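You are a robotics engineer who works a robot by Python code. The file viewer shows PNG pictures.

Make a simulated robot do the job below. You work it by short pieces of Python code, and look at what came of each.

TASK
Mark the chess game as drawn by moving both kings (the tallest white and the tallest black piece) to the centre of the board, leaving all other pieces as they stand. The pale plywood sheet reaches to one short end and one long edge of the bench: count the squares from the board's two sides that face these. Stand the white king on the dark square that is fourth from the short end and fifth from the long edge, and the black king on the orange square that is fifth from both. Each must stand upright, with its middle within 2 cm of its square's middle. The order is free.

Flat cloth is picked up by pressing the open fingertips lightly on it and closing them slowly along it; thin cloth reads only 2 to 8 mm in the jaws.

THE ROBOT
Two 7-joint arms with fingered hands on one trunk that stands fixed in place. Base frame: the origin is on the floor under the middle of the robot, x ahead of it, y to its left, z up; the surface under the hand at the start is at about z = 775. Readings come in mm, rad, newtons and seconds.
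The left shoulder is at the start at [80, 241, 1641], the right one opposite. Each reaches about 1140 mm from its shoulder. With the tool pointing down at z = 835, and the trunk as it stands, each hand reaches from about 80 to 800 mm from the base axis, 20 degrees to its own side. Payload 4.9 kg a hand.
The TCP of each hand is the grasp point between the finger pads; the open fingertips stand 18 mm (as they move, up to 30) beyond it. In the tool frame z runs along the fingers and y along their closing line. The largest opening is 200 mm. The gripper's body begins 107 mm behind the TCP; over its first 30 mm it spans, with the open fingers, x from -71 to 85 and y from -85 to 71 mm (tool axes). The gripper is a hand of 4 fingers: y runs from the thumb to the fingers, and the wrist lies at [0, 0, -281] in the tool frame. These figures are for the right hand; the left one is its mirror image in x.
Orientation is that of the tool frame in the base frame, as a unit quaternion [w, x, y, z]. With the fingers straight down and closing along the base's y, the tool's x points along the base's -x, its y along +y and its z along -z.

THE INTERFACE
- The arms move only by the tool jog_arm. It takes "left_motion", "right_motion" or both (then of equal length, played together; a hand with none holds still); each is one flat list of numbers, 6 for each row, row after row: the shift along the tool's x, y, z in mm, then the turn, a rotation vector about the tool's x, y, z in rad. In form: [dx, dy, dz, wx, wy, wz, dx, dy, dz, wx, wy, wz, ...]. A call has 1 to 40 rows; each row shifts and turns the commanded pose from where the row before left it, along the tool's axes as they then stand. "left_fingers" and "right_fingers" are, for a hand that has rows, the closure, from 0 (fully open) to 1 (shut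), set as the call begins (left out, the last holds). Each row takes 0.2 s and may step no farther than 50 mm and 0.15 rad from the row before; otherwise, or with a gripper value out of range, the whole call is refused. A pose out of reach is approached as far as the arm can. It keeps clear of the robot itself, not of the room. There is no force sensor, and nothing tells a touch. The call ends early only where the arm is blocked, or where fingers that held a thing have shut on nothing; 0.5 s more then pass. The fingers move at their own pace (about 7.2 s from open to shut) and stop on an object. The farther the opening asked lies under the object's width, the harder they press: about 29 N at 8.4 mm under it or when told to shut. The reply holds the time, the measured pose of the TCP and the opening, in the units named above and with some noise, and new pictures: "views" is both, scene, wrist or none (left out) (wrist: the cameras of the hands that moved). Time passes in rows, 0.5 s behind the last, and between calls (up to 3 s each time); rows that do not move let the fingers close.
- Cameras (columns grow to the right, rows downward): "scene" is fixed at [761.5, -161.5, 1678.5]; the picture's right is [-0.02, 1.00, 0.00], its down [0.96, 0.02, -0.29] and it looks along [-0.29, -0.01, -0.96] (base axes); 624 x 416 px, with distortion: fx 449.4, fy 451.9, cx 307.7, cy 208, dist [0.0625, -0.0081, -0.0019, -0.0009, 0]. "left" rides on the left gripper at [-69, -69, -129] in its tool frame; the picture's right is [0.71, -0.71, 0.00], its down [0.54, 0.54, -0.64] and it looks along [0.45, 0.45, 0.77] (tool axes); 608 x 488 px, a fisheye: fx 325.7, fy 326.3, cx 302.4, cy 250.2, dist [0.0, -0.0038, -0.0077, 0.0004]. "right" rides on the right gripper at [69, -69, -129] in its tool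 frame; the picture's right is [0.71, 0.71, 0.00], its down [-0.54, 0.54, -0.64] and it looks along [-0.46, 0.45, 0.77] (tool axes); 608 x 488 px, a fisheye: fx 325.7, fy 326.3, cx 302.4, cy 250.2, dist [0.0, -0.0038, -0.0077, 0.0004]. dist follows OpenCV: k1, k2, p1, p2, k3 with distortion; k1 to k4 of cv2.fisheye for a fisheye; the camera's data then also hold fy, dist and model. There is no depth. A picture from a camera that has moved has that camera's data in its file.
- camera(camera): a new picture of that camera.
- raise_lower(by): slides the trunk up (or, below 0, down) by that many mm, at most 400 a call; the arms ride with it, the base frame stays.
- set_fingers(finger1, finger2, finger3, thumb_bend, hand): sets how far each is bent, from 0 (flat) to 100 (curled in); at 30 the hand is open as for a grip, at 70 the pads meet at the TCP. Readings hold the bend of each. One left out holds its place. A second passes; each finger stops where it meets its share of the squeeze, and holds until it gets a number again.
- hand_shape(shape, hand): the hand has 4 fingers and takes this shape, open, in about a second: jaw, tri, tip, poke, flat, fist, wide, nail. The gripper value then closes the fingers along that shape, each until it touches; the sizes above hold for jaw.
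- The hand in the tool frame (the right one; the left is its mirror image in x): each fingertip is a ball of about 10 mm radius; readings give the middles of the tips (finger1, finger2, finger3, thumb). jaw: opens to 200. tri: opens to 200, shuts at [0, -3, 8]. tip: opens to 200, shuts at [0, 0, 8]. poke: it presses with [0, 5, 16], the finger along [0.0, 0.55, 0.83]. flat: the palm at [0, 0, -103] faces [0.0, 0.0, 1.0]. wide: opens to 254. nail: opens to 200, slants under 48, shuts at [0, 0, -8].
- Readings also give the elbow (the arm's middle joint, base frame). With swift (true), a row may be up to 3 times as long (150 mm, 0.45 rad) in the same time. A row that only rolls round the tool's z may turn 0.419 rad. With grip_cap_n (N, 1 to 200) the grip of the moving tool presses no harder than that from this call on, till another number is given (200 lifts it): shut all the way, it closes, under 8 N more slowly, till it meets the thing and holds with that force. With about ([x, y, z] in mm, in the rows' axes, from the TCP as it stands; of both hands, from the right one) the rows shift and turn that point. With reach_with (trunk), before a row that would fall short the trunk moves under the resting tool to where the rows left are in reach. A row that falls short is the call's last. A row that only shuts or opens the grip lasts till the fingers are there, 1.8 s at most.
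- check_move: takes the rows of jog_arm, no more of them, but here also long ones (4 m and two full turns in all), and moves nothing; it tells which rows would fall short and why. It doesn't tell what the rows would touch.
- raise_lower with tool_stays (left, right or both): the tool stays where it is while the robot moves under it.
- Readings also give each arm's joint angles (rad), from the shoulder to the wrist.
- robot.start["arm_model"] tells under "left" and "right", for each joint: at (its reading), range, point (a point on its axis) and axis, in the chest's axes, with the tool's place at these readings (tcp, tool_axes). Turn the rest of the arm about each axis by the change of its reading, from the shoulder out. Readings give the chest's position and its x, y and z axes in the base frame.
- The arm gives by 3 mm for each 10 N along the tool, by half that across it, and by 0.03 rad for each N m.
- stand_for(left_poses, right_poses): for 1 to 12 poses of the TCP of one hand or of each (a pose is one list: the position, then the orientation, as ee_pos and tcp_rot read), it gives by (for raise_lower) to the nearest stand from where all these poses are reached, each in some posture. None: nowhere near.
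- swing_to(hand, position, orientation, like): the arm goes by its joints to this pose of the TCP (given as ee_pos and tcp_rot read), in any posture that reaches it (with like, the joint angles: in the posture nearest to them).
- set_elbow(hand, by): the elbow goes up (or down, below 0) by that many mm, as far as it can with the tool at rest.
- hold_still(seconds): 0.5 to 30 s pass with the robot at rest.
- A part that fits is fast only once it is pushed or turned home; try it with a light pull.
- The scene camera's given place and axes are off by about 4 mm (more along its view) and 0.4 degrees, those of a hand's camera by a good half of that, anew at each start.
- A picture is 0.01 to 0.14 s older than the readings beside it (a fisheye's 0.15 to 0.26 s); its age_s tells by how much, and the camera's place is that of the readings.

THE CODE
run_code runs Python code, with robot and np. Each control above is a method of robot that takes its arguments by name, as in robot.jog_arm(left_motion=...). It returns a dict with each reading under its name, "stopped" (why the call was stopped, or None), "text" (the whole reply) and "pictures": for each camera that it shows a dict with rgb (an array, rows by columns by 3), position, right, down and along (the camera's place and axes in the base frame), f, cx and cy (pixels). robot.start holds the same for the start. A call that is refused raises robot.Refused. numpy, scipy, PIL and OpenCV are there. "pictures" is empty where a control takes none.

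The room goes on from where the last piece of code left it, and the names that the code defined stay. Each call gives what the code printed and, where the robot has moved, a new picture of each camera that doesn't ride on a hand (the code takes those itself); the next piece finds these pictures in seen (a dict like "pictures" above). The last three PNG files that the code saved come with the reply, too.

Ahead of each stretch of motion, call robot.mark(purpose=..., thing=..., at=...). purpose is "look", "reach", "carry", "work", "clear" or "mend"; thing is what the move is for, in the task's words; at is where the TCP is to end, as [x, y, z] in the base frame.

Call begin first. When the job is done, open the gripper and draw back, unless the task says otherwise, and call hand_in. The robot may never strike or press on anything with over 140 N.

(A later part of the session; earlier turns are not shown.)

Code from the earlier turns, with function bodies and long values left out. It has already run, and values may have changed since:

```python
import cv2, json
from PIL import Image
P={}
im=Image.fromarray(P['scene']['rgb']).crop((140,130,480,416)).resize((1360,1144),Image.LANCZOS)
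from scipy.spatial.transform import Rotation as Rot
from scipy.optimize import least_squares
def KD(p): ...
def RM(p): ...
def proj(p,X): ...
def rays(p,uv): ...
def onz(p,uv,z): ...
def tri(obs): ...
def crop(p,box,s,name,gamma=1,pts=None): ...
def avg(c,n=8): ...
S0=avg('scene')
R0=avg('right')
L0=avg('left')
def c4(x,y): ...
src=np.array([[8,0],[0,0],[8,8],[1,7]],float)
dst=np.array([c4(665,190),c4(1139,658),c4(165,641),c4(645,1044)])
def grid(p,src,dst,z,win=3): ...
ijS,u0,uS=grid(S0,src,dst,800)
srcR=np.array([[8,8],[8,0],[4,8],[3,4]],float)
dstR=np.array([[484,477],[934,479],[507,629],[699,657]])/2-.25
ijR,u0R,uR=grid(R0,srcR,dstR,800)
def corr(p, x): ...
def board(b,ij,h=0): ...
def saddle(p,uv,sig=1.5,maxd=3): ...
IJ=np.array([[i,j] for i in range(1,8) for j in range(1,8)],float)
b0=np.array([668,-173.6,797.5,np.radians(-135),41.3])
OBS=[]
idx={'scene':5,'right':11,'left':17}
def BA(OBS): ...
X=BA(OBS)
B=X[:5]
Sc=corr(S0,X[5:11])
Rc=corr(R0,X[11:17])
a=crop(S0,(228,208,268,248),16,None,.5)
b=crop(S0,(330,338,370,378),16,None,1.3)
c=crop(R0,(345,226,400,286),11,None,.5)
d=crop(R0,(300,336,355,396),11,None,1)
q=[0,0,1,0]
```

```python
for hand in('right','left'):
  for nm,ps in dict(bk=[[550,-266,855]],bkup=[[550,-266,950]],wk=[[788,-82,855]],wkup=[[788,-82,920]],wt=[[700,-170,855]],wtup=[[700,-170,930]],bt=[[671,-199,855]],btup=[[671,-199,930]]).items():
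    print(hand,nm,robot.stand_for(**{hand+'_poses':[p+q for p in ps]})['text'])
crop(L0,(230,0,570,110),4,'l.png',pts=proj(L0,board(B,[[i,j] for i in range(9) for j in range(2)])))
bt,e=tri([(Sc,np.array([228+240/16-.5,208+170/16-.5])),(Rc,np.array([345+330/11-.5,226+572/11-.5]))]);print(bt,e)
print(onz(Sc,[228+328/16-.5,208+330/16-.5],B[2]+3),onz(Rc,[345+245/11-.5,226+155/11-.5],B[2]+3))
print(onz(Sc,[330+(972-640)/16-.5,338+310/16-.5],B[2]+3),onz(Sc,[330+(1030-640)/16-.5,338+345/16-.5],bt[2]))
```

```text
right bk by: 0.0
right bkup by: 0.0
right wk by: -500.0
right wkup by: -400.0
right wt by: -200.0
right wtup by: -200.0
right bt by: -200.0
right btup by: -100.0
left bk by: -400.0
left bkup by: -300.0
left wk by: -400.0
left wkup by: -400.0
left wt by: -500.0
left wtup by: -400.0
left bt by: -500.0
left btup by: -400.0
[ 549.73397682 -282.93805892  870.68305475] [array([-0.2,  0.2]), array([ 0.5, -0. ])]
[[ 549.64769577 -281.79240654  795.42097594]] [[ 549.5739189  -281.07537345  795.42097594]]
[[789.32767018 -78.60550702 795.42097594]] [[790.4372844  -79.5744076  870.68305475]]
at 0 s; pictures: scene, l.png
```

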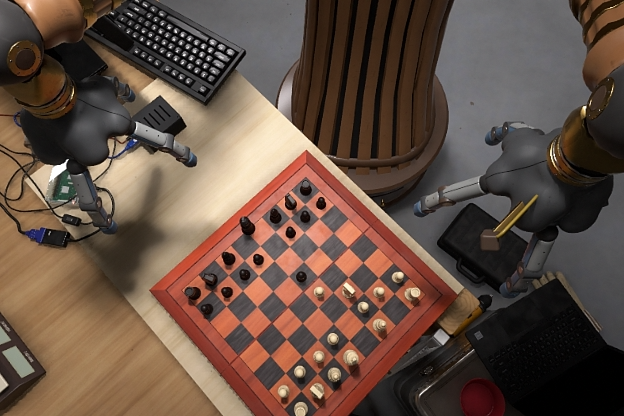

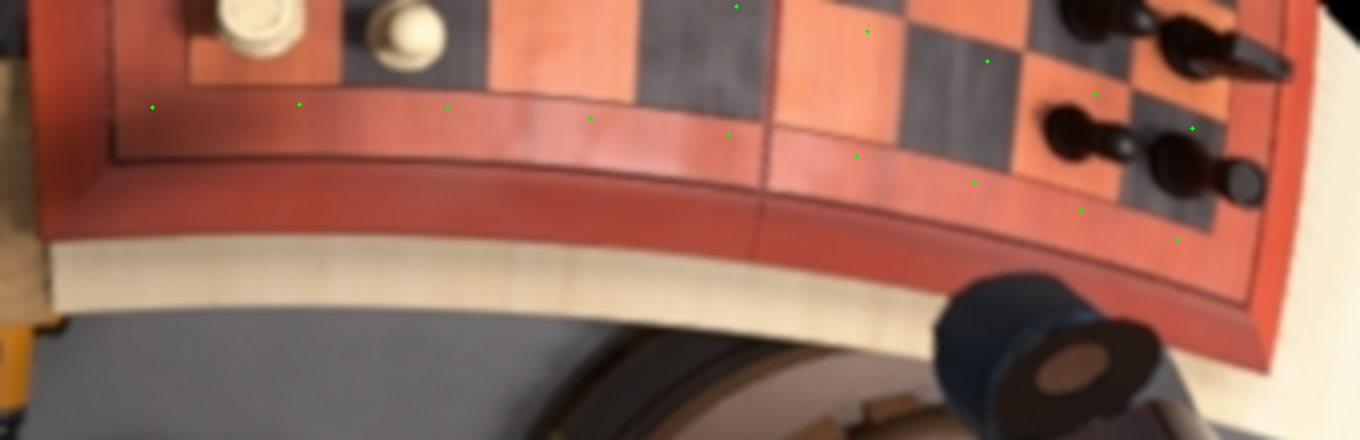

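```python
ijL=np.array([[1,0],[2,0],[3,0],[5,0],[6,0],[7,0],[8,0],[5,1],[6,1],[7,1]],float)
uL=np.array([[341,85],[488,90],[634,104],[897,146],[1010,173],[1117,203],[1212,234],[906,20],[1025,52],[1132,86]])/4+[230-.5,-.5]
OBS.append(('left',L0,ijL,uL))
X=BA(OBS);B=X[:5]
Sc=corr(S0,X[5:11]);Rc=corr(R0,X[11:17]);Lc=corr(L0,X[17:23])
bt,e=tri([(Sc,np.array([228+240/16-.5,208+170/16-.5])),(Rc,np.array([345+330/11-.5,226+572/11-.5]))]);print(bt,e)
print(onz(Sc,[228+328/16-.5,208+330/16-.5],B[2]+3),onz(Rc,[345+245/11-.5,226+155/11-.5],B[2]+3))
print(onz(Sc,[330+(972-640)/16-.5,338+310/16-.5],B[2]+3),onz(Sc,[330+(1030-640)/16-.5,338+345/16-.5],bt[2]))
print('targets',board(B,[[3.5,4.5],[4.5,4.5]]))
AM=robot.start['arm_model'];CH=np.array(robot.start['chest position']);CA=np.array(robot.start['chest axes']).T
def fk(hand,qj,dz=0):
    m=AM[hand];R=np.eye(3);t=np.zeros(3);pts=[]
    for k in range(7):
        a=np.array(m['axis'][k]);a/=np.linalg.norm(a);p=np.array(m['point'][k])
        pts.append(R@p+t)
        Rk=Rot.from_rotvec(a*(qj[k]-m['at'][k])).as_matrix()
        t=R@(p-Rk@p)+t;R=R@Rk
    W=lambda v:CA@v+CH+[0,0,dz]
    return W(R@np.array(m['tcp'])+t),CA@R@np.array(m['tool_axes']).T,np.array([W(p) for p in pts])
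def ik(hand,pos,R,dz=0,q0=None):
    m=AM[hand];rg=np.array(m['range']);q0=np.clip(m['at'] if q0 is None else q0,rg[:,0]+1e-3,rg[:,1]-1e-3)
    def f(x):
        p,Rr,_=fk(hand,x,dz);return np.r_[p-pos,300*Rot.from_matrix(Rr@R.T).as_rotvec(),.3*(x-q0)]
    s=least_squares(f,q0,bounds=(rg[:,0],rg[:,1]));return s.x,np.linalg.norm(s.fun[:6])
Rd=np.diag([-1.,1,-1])
for hand in('right','left'):
  for dz in(0,-100,-200,-300,-400,-500):
    for nm,p in dict(bk=[547,-284,855],bt=[669,-201,855],btup=[669,-201,930],wk=[786,-83,855],wkup=[786,-83,930],wt=[698,-172,855]).items():
        x,e=ik(hand,np.array(p,float),Rd,dz);print(hand,dz,nm,round(e,1),x.round(2),fk(hand,x,dz)[2][3].round())
```

```text
board [ 668.513 -174.821  799.709   -2.355   40.846] [1.477e+00 1.527e+00 2.321e+00 2.000e-03 1.790e-01] rms 0.7952631918075291
[[-2.4339e+00  1.2321e+00  9.7509e+00  2.2000e-03 -2.0000e-04 -1.2000e-03]
 [-1.2210e-01  5.2150e-01 -4.1787e+00  0.0000e+00 -8.0000e-04  1.3000e-03]
 [-8.3130e-01  1.5730e-01  2.3028e+00  7.0000e-04  2.7000e-03  1.1000e-03]]
[ 547.55539759 -287.41132851  876.63042534] [array([-0.2,  0.3]), array([ 0.5, -0. ])]
[[ 547.37646217 -286.48875208  802.70921386]] [[ 547.33354448 -285.79442197  802.70921386]]
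[[783.63772725 -86.0569654  802.70921386]] [[784.88892598 -86.71725387 876.63042534]]
targets [[ 697.39521097 -174.78841813  799.70921386]
 [ 668.54513262 -203.70296491  799.70921386]]
right 0 bk 0.0 [ 0.45  0.04 -0.38  1.49  0.02 -1.53 -1.65] [ 138. -252. 1195.]
right 0 bt 0.0 [ 0.13  0.35 -0.31  1.1   0.1  -1.43 -1.43] [ 269. -253. 1233.]
right 0 btup 0.0 [ 0.17  0.32 -0.32  1.32  0.1  -1.63 -1.42] [ 258. -257. 1229.]
right 0 wk 14.5 [-0.16  0.88 -0.51  0.19  0.45 -1.02 -1.3 ] [ 438. -161. 1381.]
right 0 wkup 0.0 [-0.16  0.73 -0.17  0.65  0.11 -1.37 -1.31] [ 402. -182. 1333.]
right 0 wt 0.0 [ 0.04  0.44 -0.27  0.96  0.11 -1.39 -1.39] [ 306. -239. 1252.]
right -100 bk 0.0 [ 0.46  0.04 -0.38  1.74  0.01 -1.77 -1.65] [ 136. -251. 1095.]
right -100 bt 0.0 [ 0.17  0.32 -0.32  1.38  0.1  -1.69 -1.42] [ 258. -258. 1128.]
right -100 btup 0.0 [ 0.17  0.34 -0.31  1.54  0.11 -1.86 -1.42] [ 266. -260. 1132.]
right -100 wk 0.0 [-0.15  0.7  -0.18  0.76  0.12 -1.46 -1.3 ] [ 394. -187. 1224.]
right -100 wkup 0.0 [-0.12  0.67 -0.2   1.    0.12 -1.66 -1.29] [ 387. -195. 1215.]
right -100 wt 0.0 [ 0.09  0.4  -0.3   1.27  0.11 -1.65 -1.38] [ 290. -247. 1144.]
right -200 bk 0.0 [ 0.68  0.1  -0.63  1.93  0.07 -2.01 -1.6 ] [ 156. -271.  999.]
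right -200 bt 0.0 [ 0.16  0.35 -0.3   1.58  0.11 -1.92 -1.41] [ 271. -260. 1034.]
right -200 btup 0.0 [ 0.58  0.54 -0.89  1.69  0.45 -2.01 -1.13] [ 309. -351. 1070.]
right -200 wk 0.0 [-0.12  0.67 -0.2   1.05  0.12 -1.72 -1.28] [ 387. -196. 1116.]
right -200 wkup 0.0 [-0.12  0.7  -0.18  1.19  0.12 -1.88 -1.28] [ 396. -196. 1125.]
right -200 wt 0.0 [ 0.09  0.42 -0.28  1.48  0.12 -1.88 -1.37] [ 300. -249. 1049.]
right -300 bk 0.0 [ 1.21  0.66 -1.49  2.07  0.74 -2.01 -0.95] [ 215. -485.  989.]
right -300 bt 0.0 [ 0.65  0.63 -1.02  1.72  0.59 -2.01 -1.02] [ 325. -384.  992.]
right -300 btup 0.0 [ 0.72  0.86 -1.18  1.79  0.88 -2.01 -0.81] [ 367. -442. 1060.]
right -300 wk 0.0 [-0.12  0.72 -0.17  1.22  0.12 -1.93 -1.28] [ 401. -195. 1030.]
right -300 wkup 0.0 [ 0.11  0.85 -0.59  1.3   0.48 -2.01 -1.06] [ 438. -259. 1070.]
right -300 wt 0.0 [ 0.47  0.63 -0.85  1.62  0.51 -2.01 -1.07] [ 347. -342.  994.]
right -400 bk 0.0 [ 1.13  0.93 -1.43  2.16  1.07 -2.01 -0.71] [ 271. -552.  979.]
right -400 bt 0.0 [ 0.73  0.92 -1.19  1.8   0.96 -2.01 -0.76] [ 379. -455.  983.]
right -400 btup 0.0 [ 0.73  1.1  -1.21  1.83  1.17 -2.01 -0.65] [ 408. -481. 1051.]
right -400 wk 0.0 [ 0.18  0.91 -0.72  1.32  0.61 -2.01 -0.97] [ 452. -282.  992.]
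right -400 wkup 0.0 [ 0.28  1.1  -0.92  1.35  0.9  -2.01 -0.82] [ 483. -322. 1059.]
right -400 wt 0.0 [ 0.61  0.92 -1.12  1.7   0.91 -2.01 -0.79] [ 402. -420.  984.]
right -500 bk 0.0 [ 1.07  1.16 -1.31  2.19  1.35 -2.01 -0.56] [ 313. -584.  969.]
right -500 bt 0.0 [ 0.73  1.16 -1.2   1.83  1.23 -2.01 -0.62] [ 416. -487.  974.]
right -500 btup 0.0 [ 0.72  1.32 -1.18  1.82  1.4  -2.01 -0.56] [ 434. -499. 1043.]
right -500 wk 0.0 [ 0.3   1.16 -0.96  1.35  0.98 -2.01 -0.79] [ 490. -330.  982.]
right -500 wkup 0.0 [ 0.32  1.32 -1.04  1.33  1.17 -2.01 -0.72] [ 507. -345. 1051.]
right -500 wt 0.0 [ 0.63  1.16 -1.16  1.73  1.19 -2.01 -0.64] [ 439. -454.  975.]
left 0 bk 1.1 [-0.84  0.86 -0.06  0.19  0.05 -1.05  2.42] [ 322.  -31. 1378.]
left 0 bt 23.1 [-0.61  0.87 -0.35  0.19  0.3  -1.01  2.25] [ 374.   20. 1383.]
left 0 btup 0.0 [-0.63  0.8  -0.05  0.51  0.03 -1.31  2.23] [ 360.   34. 1357.]
left 0 wk 50.0 [-0.44  0.89  0.07  0.19 -0.06 -0.98  1.99] [ 418.   86. 1389.]
left 0 wkup 18.7 [-0.43  0.97  0.03  0.19 -0.03 -1.12  2.  ] [ 436.   78. 1421.]
left 0 wt 27.7 [-0.56  0.87 -0.22  0.19  0.2  -1.01  2.18] [ 387.   36. 1384.]
left -100 bk 0.0 [-0.8   0.62 -0.1   0.9   0.06 -1.51  2.44] [ 282.   28. 1200.]
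left -100 bt 0.0 [-0.62  0.75 -0.06  0.66  0.04 -1.41  2.23] [ 351.   43. 1242.]
left -100 btup 0.0 [-0.61  0.71 -0.06  0.92  0.04 -1.63  2.24] [ 342.   54. 1228.]
left -100 wk 9.4 [-0.42  1.   -0.06  0.19  0.05 -1.17  2.01] [ 441.   75. 1332.]
left -100 wkup 0.0 [-0.42  0.87 -0.04  0.62  0.03 -1.49  2.01] [ 416.   90. 1284.]
left -100 wt 0.0 [-0.57  0.79 -0.05  0.59  0.03 -1.38  2.17] [ 369.   52. 1254.]
left -200 bk 0.0 [-0.79  0.61 -0.1   1.15  0.06 -1.76  2.45] [ 282.   33. 1098.]
left -200 bt 0.0 [-0.61  0.71 -0.07  0.98  0.04 -1.69  2.24] [ 342.   54. 1127.]
left -200 btup 0.0 [-0.61  0.73 -0.06  1.13  0.04 -1.85  2.24] [ 348.   50. 1135.]
left -200 wk 0.0 [-0.42  0.85 -0.04  0.71  0.03 -1.57  2.01] [ 413.   93. 1178.]
left -200 wkup 0.0 [-0.41  0.85 -0.04  0.9   0.03 -1.75  2.02] [ 412.   94. 1177.]
left -200 wt 0.0 [-0.56  0.73 -0.06  0.94  0.04 -1.67  2.18] [ 357.   64. 1135.]
left -300 bk 0.0 [-0.79  0.66 -0.08  1.31  0.06 -1.97  2.45] [ 293.   20. 1013.]
left -300 bt 0.0 [-0.61  0.74 -0.06  1.16  0.04 -1.9   2.24] [ 351.   48. 1039.]
left -300 btup 0.0 [-0.4   0.84 -0.45  1.24  0.37 -2.01  2.44] [ 404.   87. 1071.]
left -300 wk 0.0 [-0.41  0.86 -0.04  0.94  0.03 -1.81  2.02] [ 415.   93. 1080.]
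left -300 wkup 0.0 [-0.41  0.91 -0.04  1.04  0.03 -1.95  2.02] [ 425.   88. 1098.]
left -300 wt 0.0 [-0.56  0.76 -0.05  1.13  0.04 -1.89  2.18] [ 366.   59. 1046.]
left -400 bk 0.0 [-0.36  0.92 -0.84  1.4   0.71 -2.01  2.87] [417.  82. 990.]
left -400 bt 0.0 [-0.3   0.91 -0.63  1.26  0.54 -2.01  2.54] [430. 107. 994.]
left -400 btup 0.0 [-0.18  1.1  -0.88  1.29  0.86 -2.01  2.71] [ 478.  135. 1061.]
left -400 wk 0.0 [-0.41  0.93 -0.03  1.06  0.03 -1.99  2.02] [ 430.   86. 1006.]
left -400 wkup 0.0 [-0.12  1.1  -0.65  1.09  0.64 -2.01  2.33] [ 487.  166. 1066.]
left -400 wt 0.0 [-0.28  0.91 -0.57  1.23  0.49 -2.01  2.45] [434. 115. 994.]
left -500 bk 0.0 [-1.41  1.16  1.02  1.43 -1.03 -2.01  1.79] [ 181. -166.  980.]
left -500 bt 0.0 [-0.16  1.16 -0.92  1.29  0.93 -2.01  2.74] [488. 140. 984.]
left -500 btup 0.0 [-0.13  1.32 -1.01  1.28  1.13 -2.01  2.81] [ 510.  148. 1052.]
left -500 wk 0.0 [-0.09  1.16 -0.73  1.1   0.74 -2.01  2.38] [498. 177. 989.]
left -500 wkup 0.0 [-0.03  1.33 -0.89  1.08  0.99 -2.01  2.46] [ 519.  194. 1057.]
left -500 wt 0.0 [-0.13  1.16 -0.9   1.26  0.91 -2.01  2.66] [492. 155. 984.]
at 0 s; pictures: none, as the robot has not moved
```

```python
print('laptop corner',tri([(Sc,np.array([466,335.])),(Lc,np.array([210,64.]))]))
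print('laptop corner2',tri([(Sc,np.array([557,278.])),(Lc,np.array([199,174.]))]))
print('post',tri([(Sc,np.array([480,303.])),(Lc,np.array([213,82.]))]))
def Rq(qw): return Rot.from_quat([qw[1],qw[2],qw[3],qw[0]])
CMD=dict(p=np.array(robot.start['right_ee_pos']),R=Rot.from_matrix(Rd))
def path_rows(pts,n,smooth=0):
    pts=np.array([CMD['p']]+[np.array(p,float) for p in pts])
    s=np.r_[0,np.cumsum(np.linalg.norm(np.diff(pts,axis=0),axis=1))]
    ss=np.linspace(0,s[-1],400);D=np.array([np.interp(ss,s,pts[:,k]) for k in range(3)]).T
    if smooth:
        from scipy.ndimage import gaussian_filter1d
        E=np.vstack([2*D[0]-D[:0:-1],D,2*D[-1]-D[-2::-1]])
        D=gaussian_filter1d(E,smooth/(ss[1]),axis=0)[399:799]
    t=np.linspace(0,1,n+1);u=(1-np.cos(np.pi*t))/2*s[-1]
    W=np.array([np.interp(u,ss,D[:,k]) for k in range(3)]).T
    rows=np.c_[CMD['R'].inv().apply(np.diff(W,axis=0)),np.zeros((n,3))]
    return rows,W
def show(r):
    for k in('stopped','time_s','right_ee_pos','right_tcp_rot','right_width','right_bend','right_fingertips','right_joint angles','chest position','left_ee_pos'):print(k,r.get(k))
def go(pts,n,smooth=0,**kw):
    rows,W=path_rows(pts,n,smooth)
    r=robot.jog_arm(right_motion=rows.ravel().tolist(),**kw);CMD['p']=W[-1];show(r);return r
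rows,W=path_rows([[547.4,-286.3,1008]],14)
print(robot.check_move(right_motion=rows.ravel().tolist())['text'])
```

```text
laptop corner (array([732.3278544 , 241.6409576 , 456.78934214]), [array([-0.4, -0.2]), array([-0.4,  0.2])])
laptop corner2 (array([571.00572367, 536.30557363, 370.37078338]), [array([-0.8,  0.8]), array([0.1, 1. ])])
post (array([678.08958306, 174.34836214, 755.57915913]), [array([-0.4, -0.1]), array([-0.4,  0.3])])
every row is in reach
right fingertips at the last pose, as now bent (base frame): [[437.0, -284.0, 1001.0], [546.0, -175.0, 1001.0], [655.0, -284.0, 1001.0], [546.0, -394.0, 1001.0]]
at 0 s; pictures: scene
```

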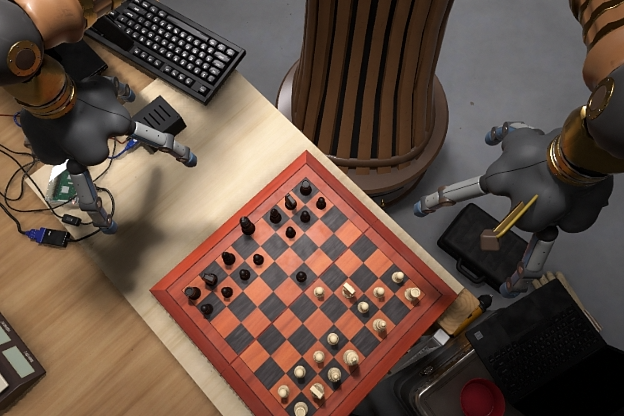

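```python
robot.mark(purpose='reach',thing='black king',at=[547.4,-286.3,858])
r=go([[547.4,-286.3,1008]],14,right_fingers=0.79,grip_cap_n=10)
R1=avg('right',4)
crop(R1,(0,0,608,488),2,'r.png',.8)
```

```text
stopped None
time_s 4.0
right_ee_pos [545.5, -283.0, 1009.9]
right_tcp_rot [-0.001, 0.001, 1.0, 0.001]
right_width 42.2
right_bend [62.0, 62.0, 62.0, 61.0]
right_fingertips [[29.8, 0.1, 8.1], [0.0, 30.6, 7.7], [-30.4, -0.1, 7.7], [0.1, -31.1, 8.5]]
right_joint angles [0.438, 0.044, -0.358, 1.864, 0.017, -1.902, -1.646]
chest position [4.1, -1.7, 1641.0]
left_ee_pos [578.0, 105.0, 1058.2]
at 4 s; pictures: scene, r.png
```

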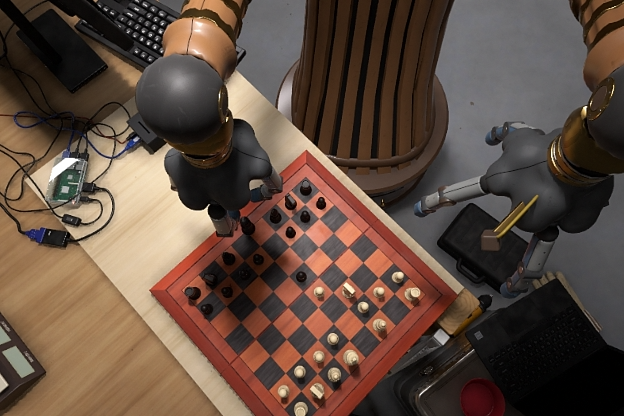

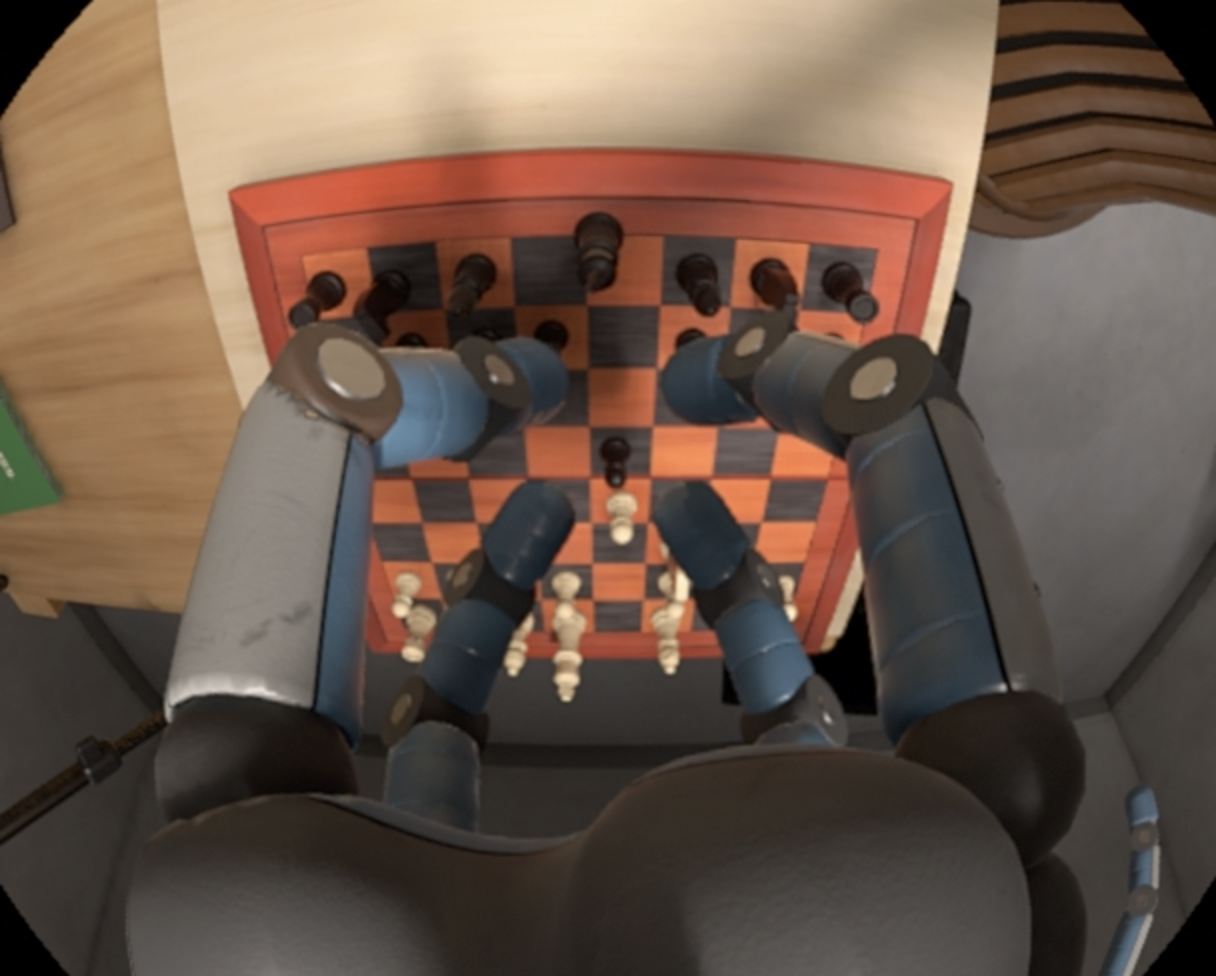

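```python
R1=avg('right',12)
r=robot.raise_lower(by=-90);show(r);CMD['p']=CMD['p']+[0,0,-90]
```

```text
stopped None
time_s 5.7
right_ee_pos [546.0, -285.3, 919.4]
right_tcp_rot [-0.001, 0.001, 1.0, 0.001]
right_width 42.3
right_bend [62.0, 62.0, 62.0, 61.0]
right_fingertips [[29.8, 0.1, 8.1], [0.0, 30.6, 7.7], [-30.4, -0.1, 7.7], [0.1, -31.1, 8.5]]
right_joint angles [0.473, 0.045, -0.393, 1.862, 0.019, -1.902, -1.644]
chest position [5.8, -0.1, 1550.8]
left_ee_pos [577.4, 105.7, 968.6]
at 6 s; pictures: scene
```

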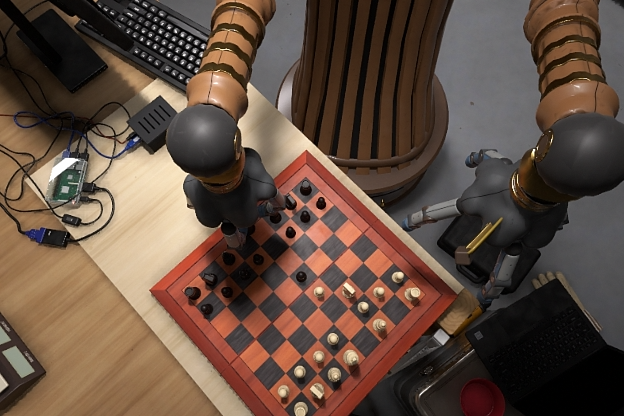

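```python
R2=avg('right',12)
rr=[robot.camera(camera='right') for i in range(6)]
print(rr[0].keys());print([ (x.get('right_ee_pos'),x['pictures']['right']['position']) for x in rr])
for p in(R1,R2):
    u,ok=saddle(p,proj(corr(p,X[11:17]),board(B,IJ)),maxd=5);print(ok.sum(),IJ[ok].tolist())
    OBS.append(('right',p,IJ[ok],u[ok]))
X=BA(OBS);B=X[:5]
crop(R2,(0,0,608,488),2,'r.png',.7,pts=OBS[-1][3])
crop(R1,(100,60,500,380),3,'r1.png',.7,pts=OBS[-2][3])
```

```text
dict_keys(['stopped', 'text', 'taken', 'pictures'])
[(None, array([ 476.1, -354. , 1049.2])), (None, array([ 476.1, -354. , 1049.2])), (None, array([ 476.1, -354. , 1049.2])), (None, array([ 476.1, -354. , 1049.2])), (None, array([ 476.1, -354. , 1049.2])), (None, array([ 476.1, -354. , 1049.2]))]
24 [[1.0, 3.0], [1.0, 4.0], [2.0, 3.0], [2.0, 4.0], [2.0, 7.0], [3.0, 1.0], [3.0, 3.0], [3.0, 4.0], [3.0, 6.0], [3.0, 7.0], [4.0, 1.0], [4.0, 2.0], [4.0, 3.0], [4.0, 4.0], [4.0, 6.0], [4.0, 7.0], [5.0, 3.0], [5.0, 4.0], [6.0, 3.0], [6.0, 4.0], [7.0, 2.0], [7.0, 3.0], [7.0, 4.0], [7.0, 6.0]]
22 [[1.0, 3.0], [1.0, 4.0], [1.0, 5.0], [2.0, 2.0], [2.0, 3.0], [2.0, 4.0], [2.0, 5.0], [2.0, 7.0], [3.0, 1.0], [3.0, 3.0], [3.0, 4.0], [3.0, 7.0], [4.0, 1.0], [4.0, 3.0], [4.0, 4.0], [4.0, 7.0], [5.0, 1.0], [5.0, 4.0], [5.0, 6.0], [6.0, 2.0], [6.0, 4.0], [6.0, 5.0]]
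board [ 669.754 -174.549  798.313   -2.356   41.076] [1.519e+00 1.580e+00 2.050e+00 2.000e-03 1.130e-01] rms 1.3314316399301735
[[-2.2876e+00  1.5176e+00  5.9533e+00  2.7000e-03 -5.0000e-04 -2.0000e-03]
 [-3.3310e-01 -9.1120e-01 -5.7193e+00  2.0000e-04  5.0000e-04 -1.0000e-04]
 [-2.3650e+00  7.5020e-01  1.5472e+00  1.0000e-03  3.9000e-03  1.1000e-03]]
at 6 s; pictures: r.png, r1.png
```

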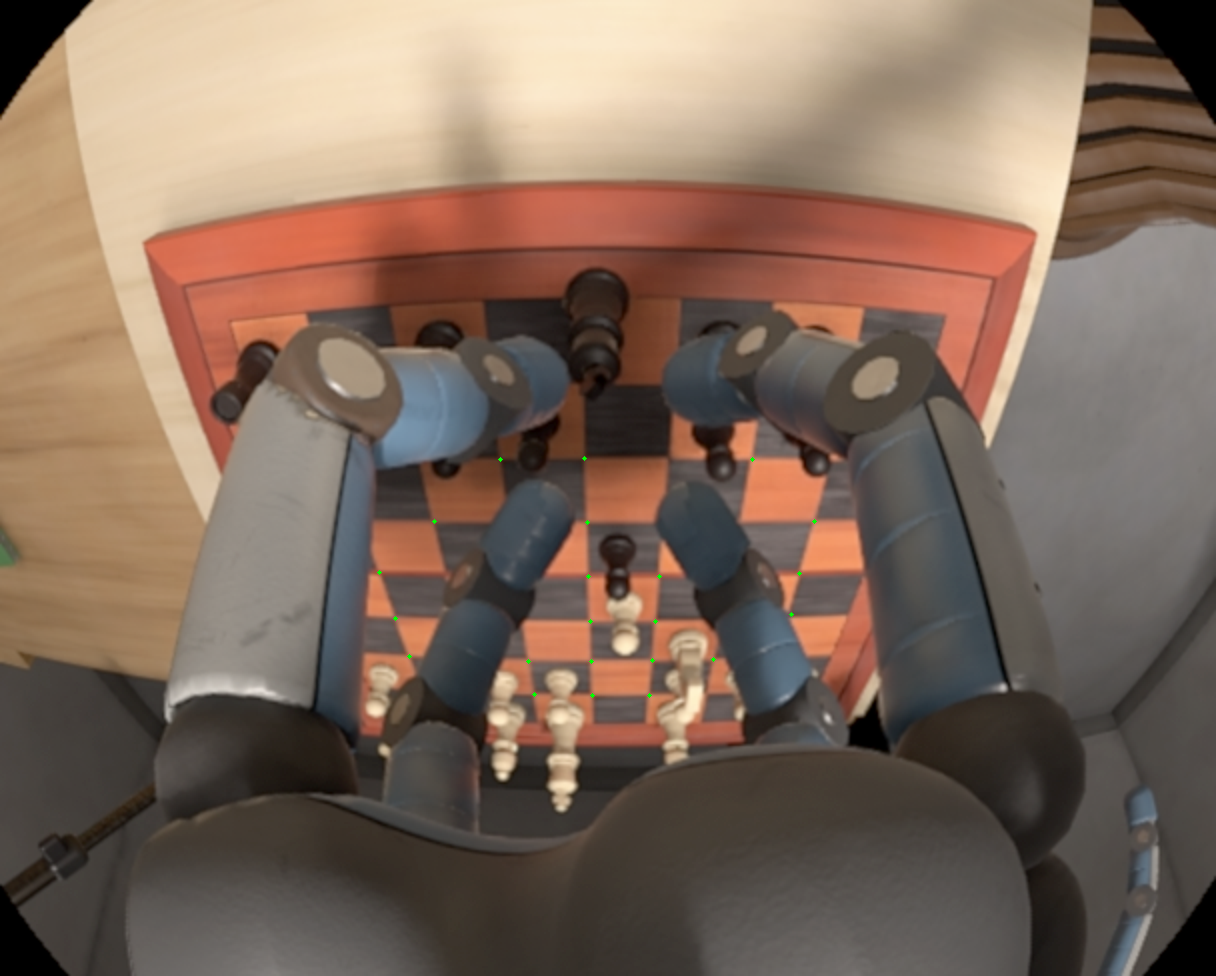

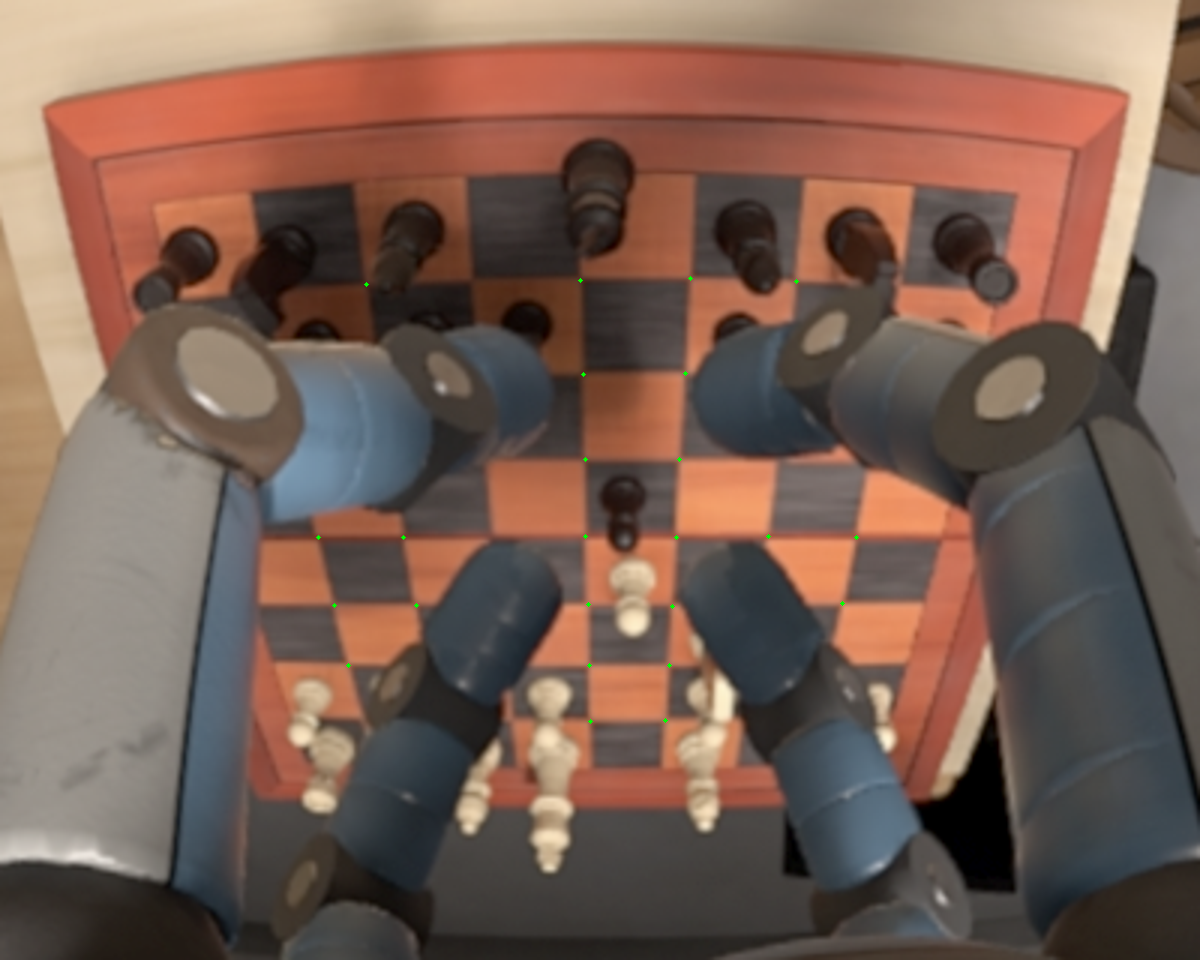

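```python
def camtool():
    c=dict(R2);R=RM(R2)@Rq(r['right_tcp_rot']).as_matrix()
    c['position']=np.array([69,-69,-129.]);s=np.sqrt(.5);a=np.radians(40)
    c['right']=np.array([s,s,0]);c['along']=np.array([-s*np.sin(a),s*np.sin(a),np.cos(a)]);c['down']=np.cross(c['along'],c['right'])
    print(R.round(4),RM(c).round(4));return c
CT=camtool()
def sph(p,C,rad,n=40):
    d=C-p['position'];L=np.linalg.norm(d);d/=L;a=np.cross(d,[1,0,0]);a/=np.linalg.norm(a);b=np.cross(d,a)
    t=np.linspace(0,2*np.pi,n,endpoint=False);rr=rad*L/np.sqrt(L*L-rad*rad)
    return proj(p,C+rr*(np.outer(np.cos(t),a)+np.outer(np.sin(t),b)))
tips=np.array(r['right_fingertips'])
crop(R2,(225,125,395,305),7,'r.png',.6,pts=np.vstack([sph(CT,t,10) for t in tips]))
a=crop(R2,(235,330,305,412),10,None,1);b=crop(R1,(240,275,310,357),10,None,1)
Image.fromarray(np.hstack([a,b])).save('w.png')
```

```text
[[ 0.7084  0.7058  0.0024]
 [-0.5397  0.544  -0.6426]
 [-0.4548  0.4539  0.7663]] [[ 0.7071  0.7071  0.    ]
 [-0.5417  0.5417 -0.6428]
 [-0.4545  0.4545  0.766 ]]
at 6 s; pictures: r.png, w.png
```

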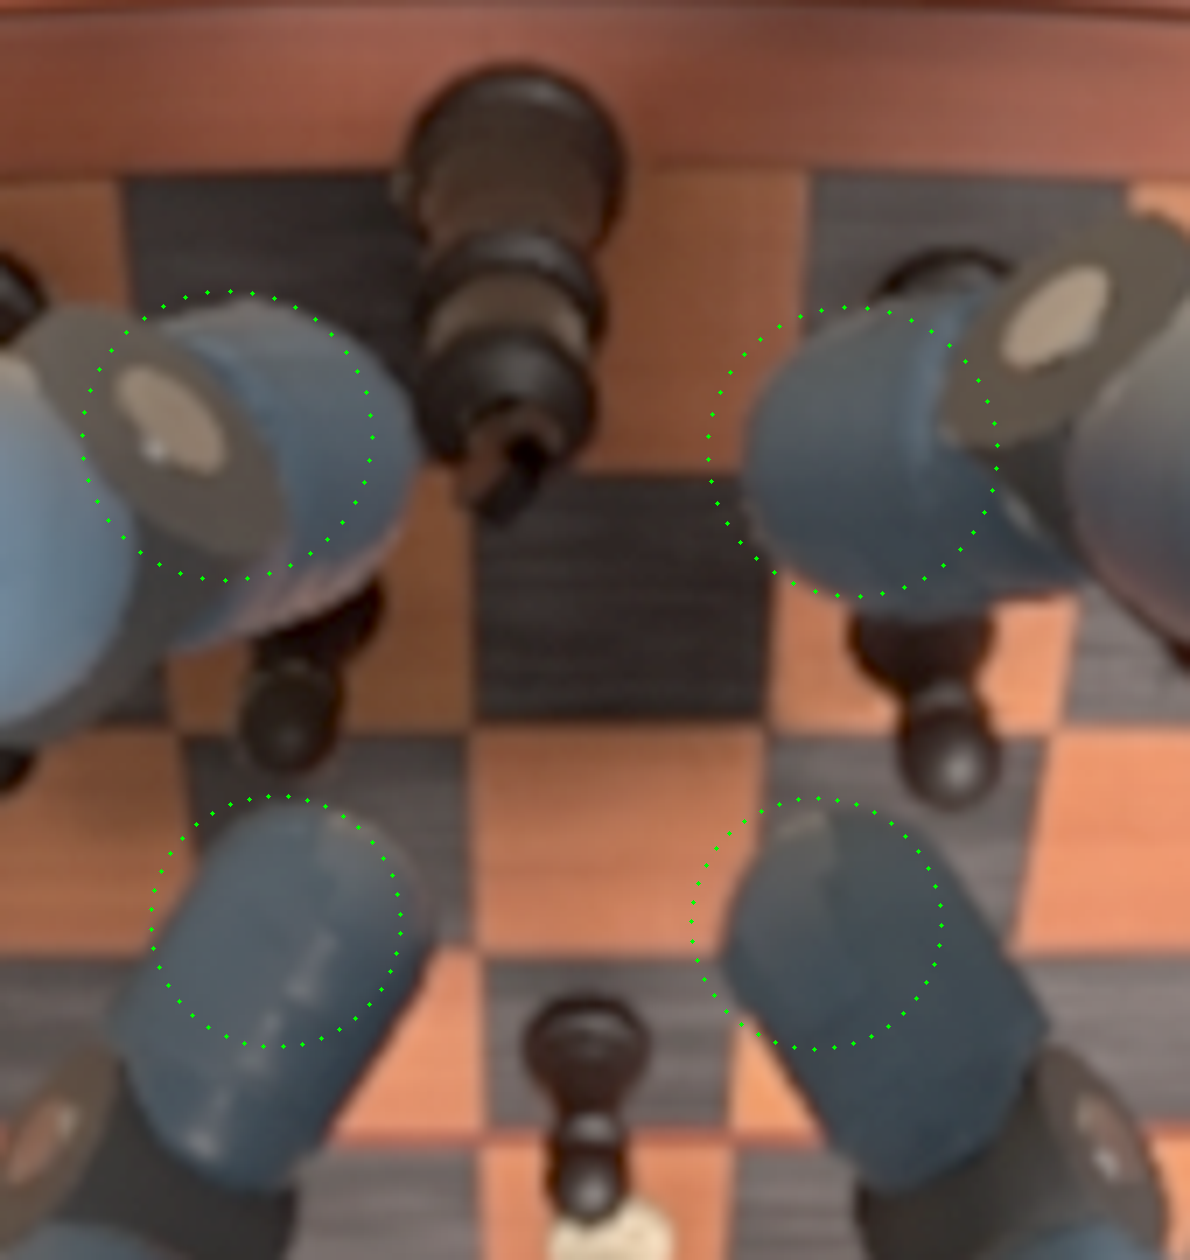

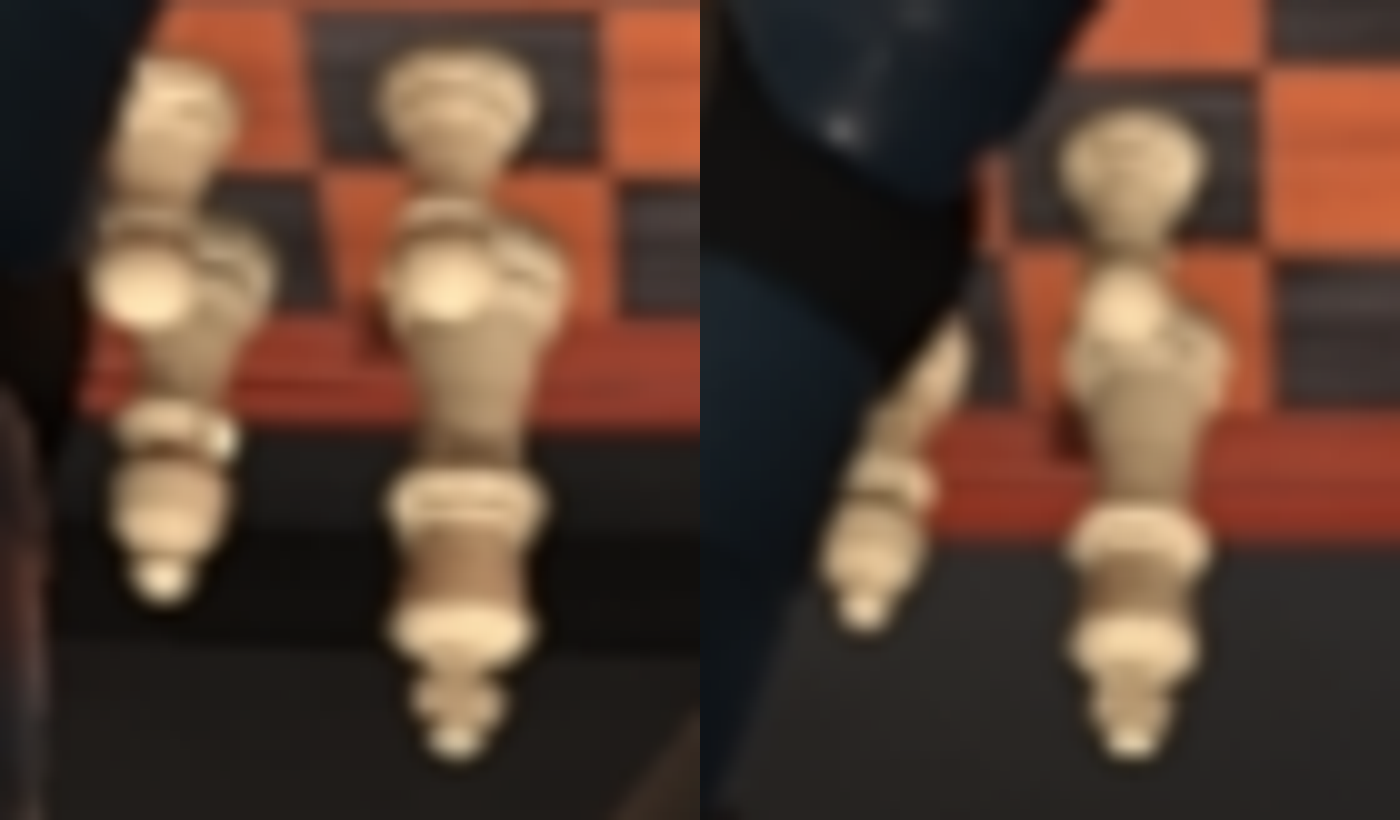

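```python
tips0=np.array(robot.start['right_fingertips']);ims=[]
for t in tips0:
    u=proj(CT,t)[0].round().astype(int);print(u)
    ims.append(crop(R0,(u[0]-35,u[1]-35,u[0]+35,u[1]+35),8,None,.6,pts=sph(CT,t,10)))
Image.fromarray(np.vstack([np.hstack([ims[3],ims[0]]),np.hstack([ims[2],ims[1]])])).save('r.png')
tipuv=np.array([[888,455],[843,928],[308,928],[270,447]])/7+[224.5,124.5]
def BA2(OBS):
    def res(x):
        r=[]
        for k,(nm,p,ij,u) in enumerate(OBS):
            e=x[23+6*k:29+6*k]
            r.append(((proj(corr(p,x[idx[nm]:idx[nm]+6]+e),board(x[:5],ij))-u)/.3).ravel())
            r.append(e/np.array([.9]*3+[.002]*3)*(10 if nm=='scene' else 1))
        r.append(x[5:11]/np.array([3,3,6,.005,.005,.005]))
        r.append(x[11:17]/np.array([2,2,3.5,.004,.004,.004]));r.append(x[17:23]/np.array([2,2,3.5,.004,.004,.004]))
        r.append(((proj(corr(CT,x[11:17]),tips)-tipuv)/.8).ravel())
        return np.concatenate(r)
    s=least_squares(res,np.r_[b0,np.zeros(18+6*len(OBS))],loss='soft_l1',f_scale=2,x_scale='jac')
    sd=np.sqrt(np.diag(np.linalg.inv(s.jac.T@s.jac)))
    print('board',s.x[:5].round(3),sd[:5].round(3),'rms',np.sqrt(np.mean(s.fun**2)));print(s.x[5:].reshape(-1,6).round(4))
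    return s.x,[corr(p,s.x[idx[nm]:idx[nm]+6]+s.x[23+6*k:29+6*k]) for k,(nm,p,ij,u) in enumerate(OBS)]
np.set_printoptions(suppress=True)
X,CC=BA2(OBS);B=X[:5];Sc,Rc,Lc,R1c,R2c=CC
def tcp_of(pc):
    c=corr(CT,X[11:17]);R=RM(pc).T@RM(c);return pc['position']-R@c['position'],Rot.from_matrix(R@Rd.T).as_rotvec()
for pc in(Rc,R1c,R2c):print(tcp_of(pc))
f7=lambda x,y:np.array([x,y])/7+[224.5,124.5]
print('bk top',tri([(Sc,np.array([228+240/16-.5,208+170/16-.5])),(Rc,np.array([345+330/11-.5,226+572/11-.5])),(R2c,f7(497,497))]))
print('bk crown',tri([(Rc,np.array([345+316/11-.5,226+470/11-.5])),(R2c,f7(505,410))]))
print('bk collar',tri([(Rc,np.array([345+295/11-.5,226+355/11-.5])),(R2c,f7(509,318))]))
print('bk base',tri([(Rc,np.array([345+245/11-.5,226+155/11-.5])),(R2c,f7(514,175))]))
g2=lambda x,y:np.array([x,y])/10+[234.5,329.5]; g1=lambda x,y:np.array([x-700,y])/10+[239.5,274.5]
wt,e=tri([(Sc,np.array([330+(1030-640)/16-.5,338+345/16-.5])),(R2c,g2(457,745)),(R1c,g1(1131,745))]);print('wk top',wt,e)
for nm,u,w in(('base',g2(478,280),185),('neck',g2(471,455),100),('collar',g2(467,503),158),('waist',g2(465,550),115),('crown',g2(462,628),146)):
    d=rays(R2c,u)[0];t=(wt[:2]-R2c['position'][:2])@d[:2]/(d[:2]@d[:2]);Pp=R2c['position']+t*d
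    dd=rays(R2c,[u-[w/20,0],u+[w/20,0]]);print(nm,Pp.round(1),'h',round(Pp[2]-B[2],1),'dia',round(t*np.linalg.norm(dd[0]-dd[1]),1))
print('pawn top',tri([(Sc,np.array(c4(772,835))),(R2c,g2(447,290))]),'bishop top',tri([(Sc,np.array(c4(783,986))),(R2c,g2(162,585))]))
```

```text
[475  89]
[411 314]
[193 315]
[127  87]
board [ 672.251 -174.449  796.87    -2.355   41.004] [1.179 1.224 1.721 0.002 0.167] rms 0.886386853561241
[[-1.4515  2.7073  8.361   0.0048  0.0007 -0.0008]
 [-2.6346 -0.3362 -2.3997  0.0002 -0.0003  0.0007]
 [-2.6966 -0.889   1.8628 -0.0004  0.004   0.0029]
 [-0.0013  0.0022  0.0015  0.      0.     -0.    ]
 [-0.1747  0.6062  0.0863  0.0003 -0.0005  0.001 ]
 [-0.4678 -0.1766  0.1193 -0.0001  0.0009  0.0007]
 [-0.1637 -0.3774 -0.3097 -0.0005  0.0009 -0.0006]
 [ 0.6415 -0.3158 -0.4228  0.0004 -0.0009 -0.    ]]
(array([ 489.51065913, -467.92730901, 1014.60494665]), array([ 0.00091903, -0.00025955,  0.00016611]))
(array([ 544.70631162, -284.24320769, 1009.96028461]), array([0.00091313, 0.00284641, 0.00000506]))
(array([ 544.15375097, -284.76697352,  920.33182097]), array([0.00085396, 0.00074185, 0.00045632]))
bk top (array([ 551.09374277, -287.29333258,  874.6756957 ]), [array([-0.2,  0.4]), array([0.4, 0.6]), array([ 0.2, -1.3])])
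bk crown (array([ 551.69712439, -285.72807008,  856.40274236]), [array([-0.3,  0.3]), array([ 0.6, -0.5])])
bk collar (array([ 550.76238993, -286.30716398,  838.1529795 ]), [array([-0.4,  0.3]), array([ 0.7, -0.6])])
bk base (array([ 550.45408023, -286.7638248 ,  801.08334121]), [array([-0.2,  0.1]), array([ 0.3, -0.2])])
wk top [788.3667574  -85.5720675  876.22053259] [array([ 0.3, -0.2]), array([-0.1, -0. ]), array([-0.3, -0. ])]
base [788.1 -85.2 801.7] h 4.8 dia 27.0
neck [788.  -85.2 831. ] h 34.2 dia 14.0
collar [788.2 -85.4 838.8] h 41.9 dia 22.0
waist [788.2 -85.4 846.3] h 49.4 dia 15.9
crown [788.2 -85.4 858.5] h 61.6 dia 19.8
pawn top (array([ 756.04358188, -119.01187314,  831.30334074]), [array([ 0.2, -0.2]), array([-0.4, -0. ])]) bishop top (array([ 816.92627394, -115.58128724,  853.71808235]), [array([ 0.1, -0.1]), array([-0.1, -0. ])])
at 6 s; pictures: r.png
```

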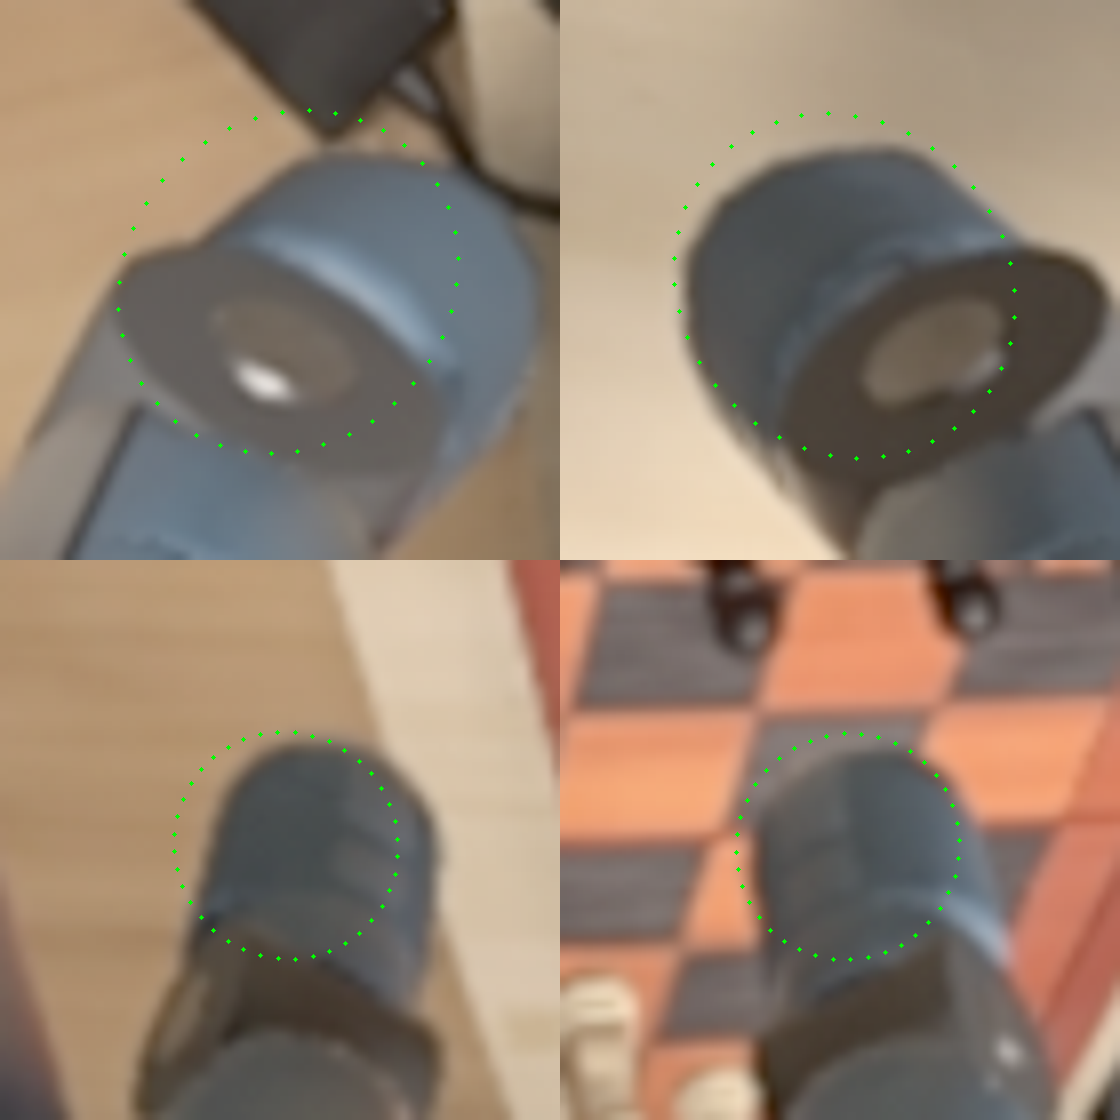

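```python
CMD['p']=np.array([544.3,-284.7,920.2])
BK=np.array([550.8,-286.5]);WK=np.array([788.2,-85.4]);ZG=857.3
robot.mark(purpose='reach',thing='black king',at=[*BK,ZG])
r=go([[*BK,897],[*BK,ZG]],8,smooth=5)
def look(name='r.png',box=(185,110,435,330),s=5,gam=.6):
    p=avg('right',6)
    u,ok=saddle(p,proj(corr(p,X[11:17]),board(B,IJ)),maxd=6)
    def f(e): return np.r_[((proj(corr(p,X[11:17]+e),board(B,IJ[ok]))-u[ok])/.3).ravel(),e/np.array([1.2]*3+[.002]*3)]
    e=least_squares(f,np.zeros(6),loss='soft_l1',x_scale='jac').x if ok.sum() else np.zeros(6)
    pc=corr(p,X[11:17]+e);print('corners',ok.sum(),e.round(3),'tcp',tcp_of(pc))
    crop(p,box,s,name,gam);return pc
def rings(xy,z0):
    t=np.linspace(0,2*np.pi,28,endpoint=False)
    return np.vstack([np.c_[xy[0]+rr*np.cos(t),xy[1]+rr*np.sin(t),np.full(28,z0+h)] for rr,h in((13.5,2),(11,42),(10,61),(.5,79))])
R3=look()
crop(R3,(185,110,435,330),5,'r.png',.6,pts=proj(R3,rings(BK,B[2])))
```

```text
stopped None
time_s 7.5
right_ee_pos [550.9, -285.4, 855.5]
right_tcp_rot [-0.001, 0.001, 1.0, 0.001]
right_width 42.3
right_bend [62.0, 62.0, 62.0, 61.0]
right_fingertips [[29.8, 0.1, 8.1], [0.0, 30.6, 7.7], [-30.4, -0.1, 7.7], [0.1, -31.1, 8.5]]
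right_joint angles [0.468, 0.038, -0.384, 1.714, 0.016, -1.751, -1.651]
chest position [5.9, 0.0, 1550.7]
left_ee_pos [579.0, 104.7, 967.7]
corners 19 [ 1.098  0.282 -2.193  0.001 -0.001 -0.   ] tcp (array([ 549.75110966, -286.59030187,  858.39295825]), array([ 0.00177518,  0.00141664, -0.00080266]))
at 8 s; pictures: scene, r.png
```

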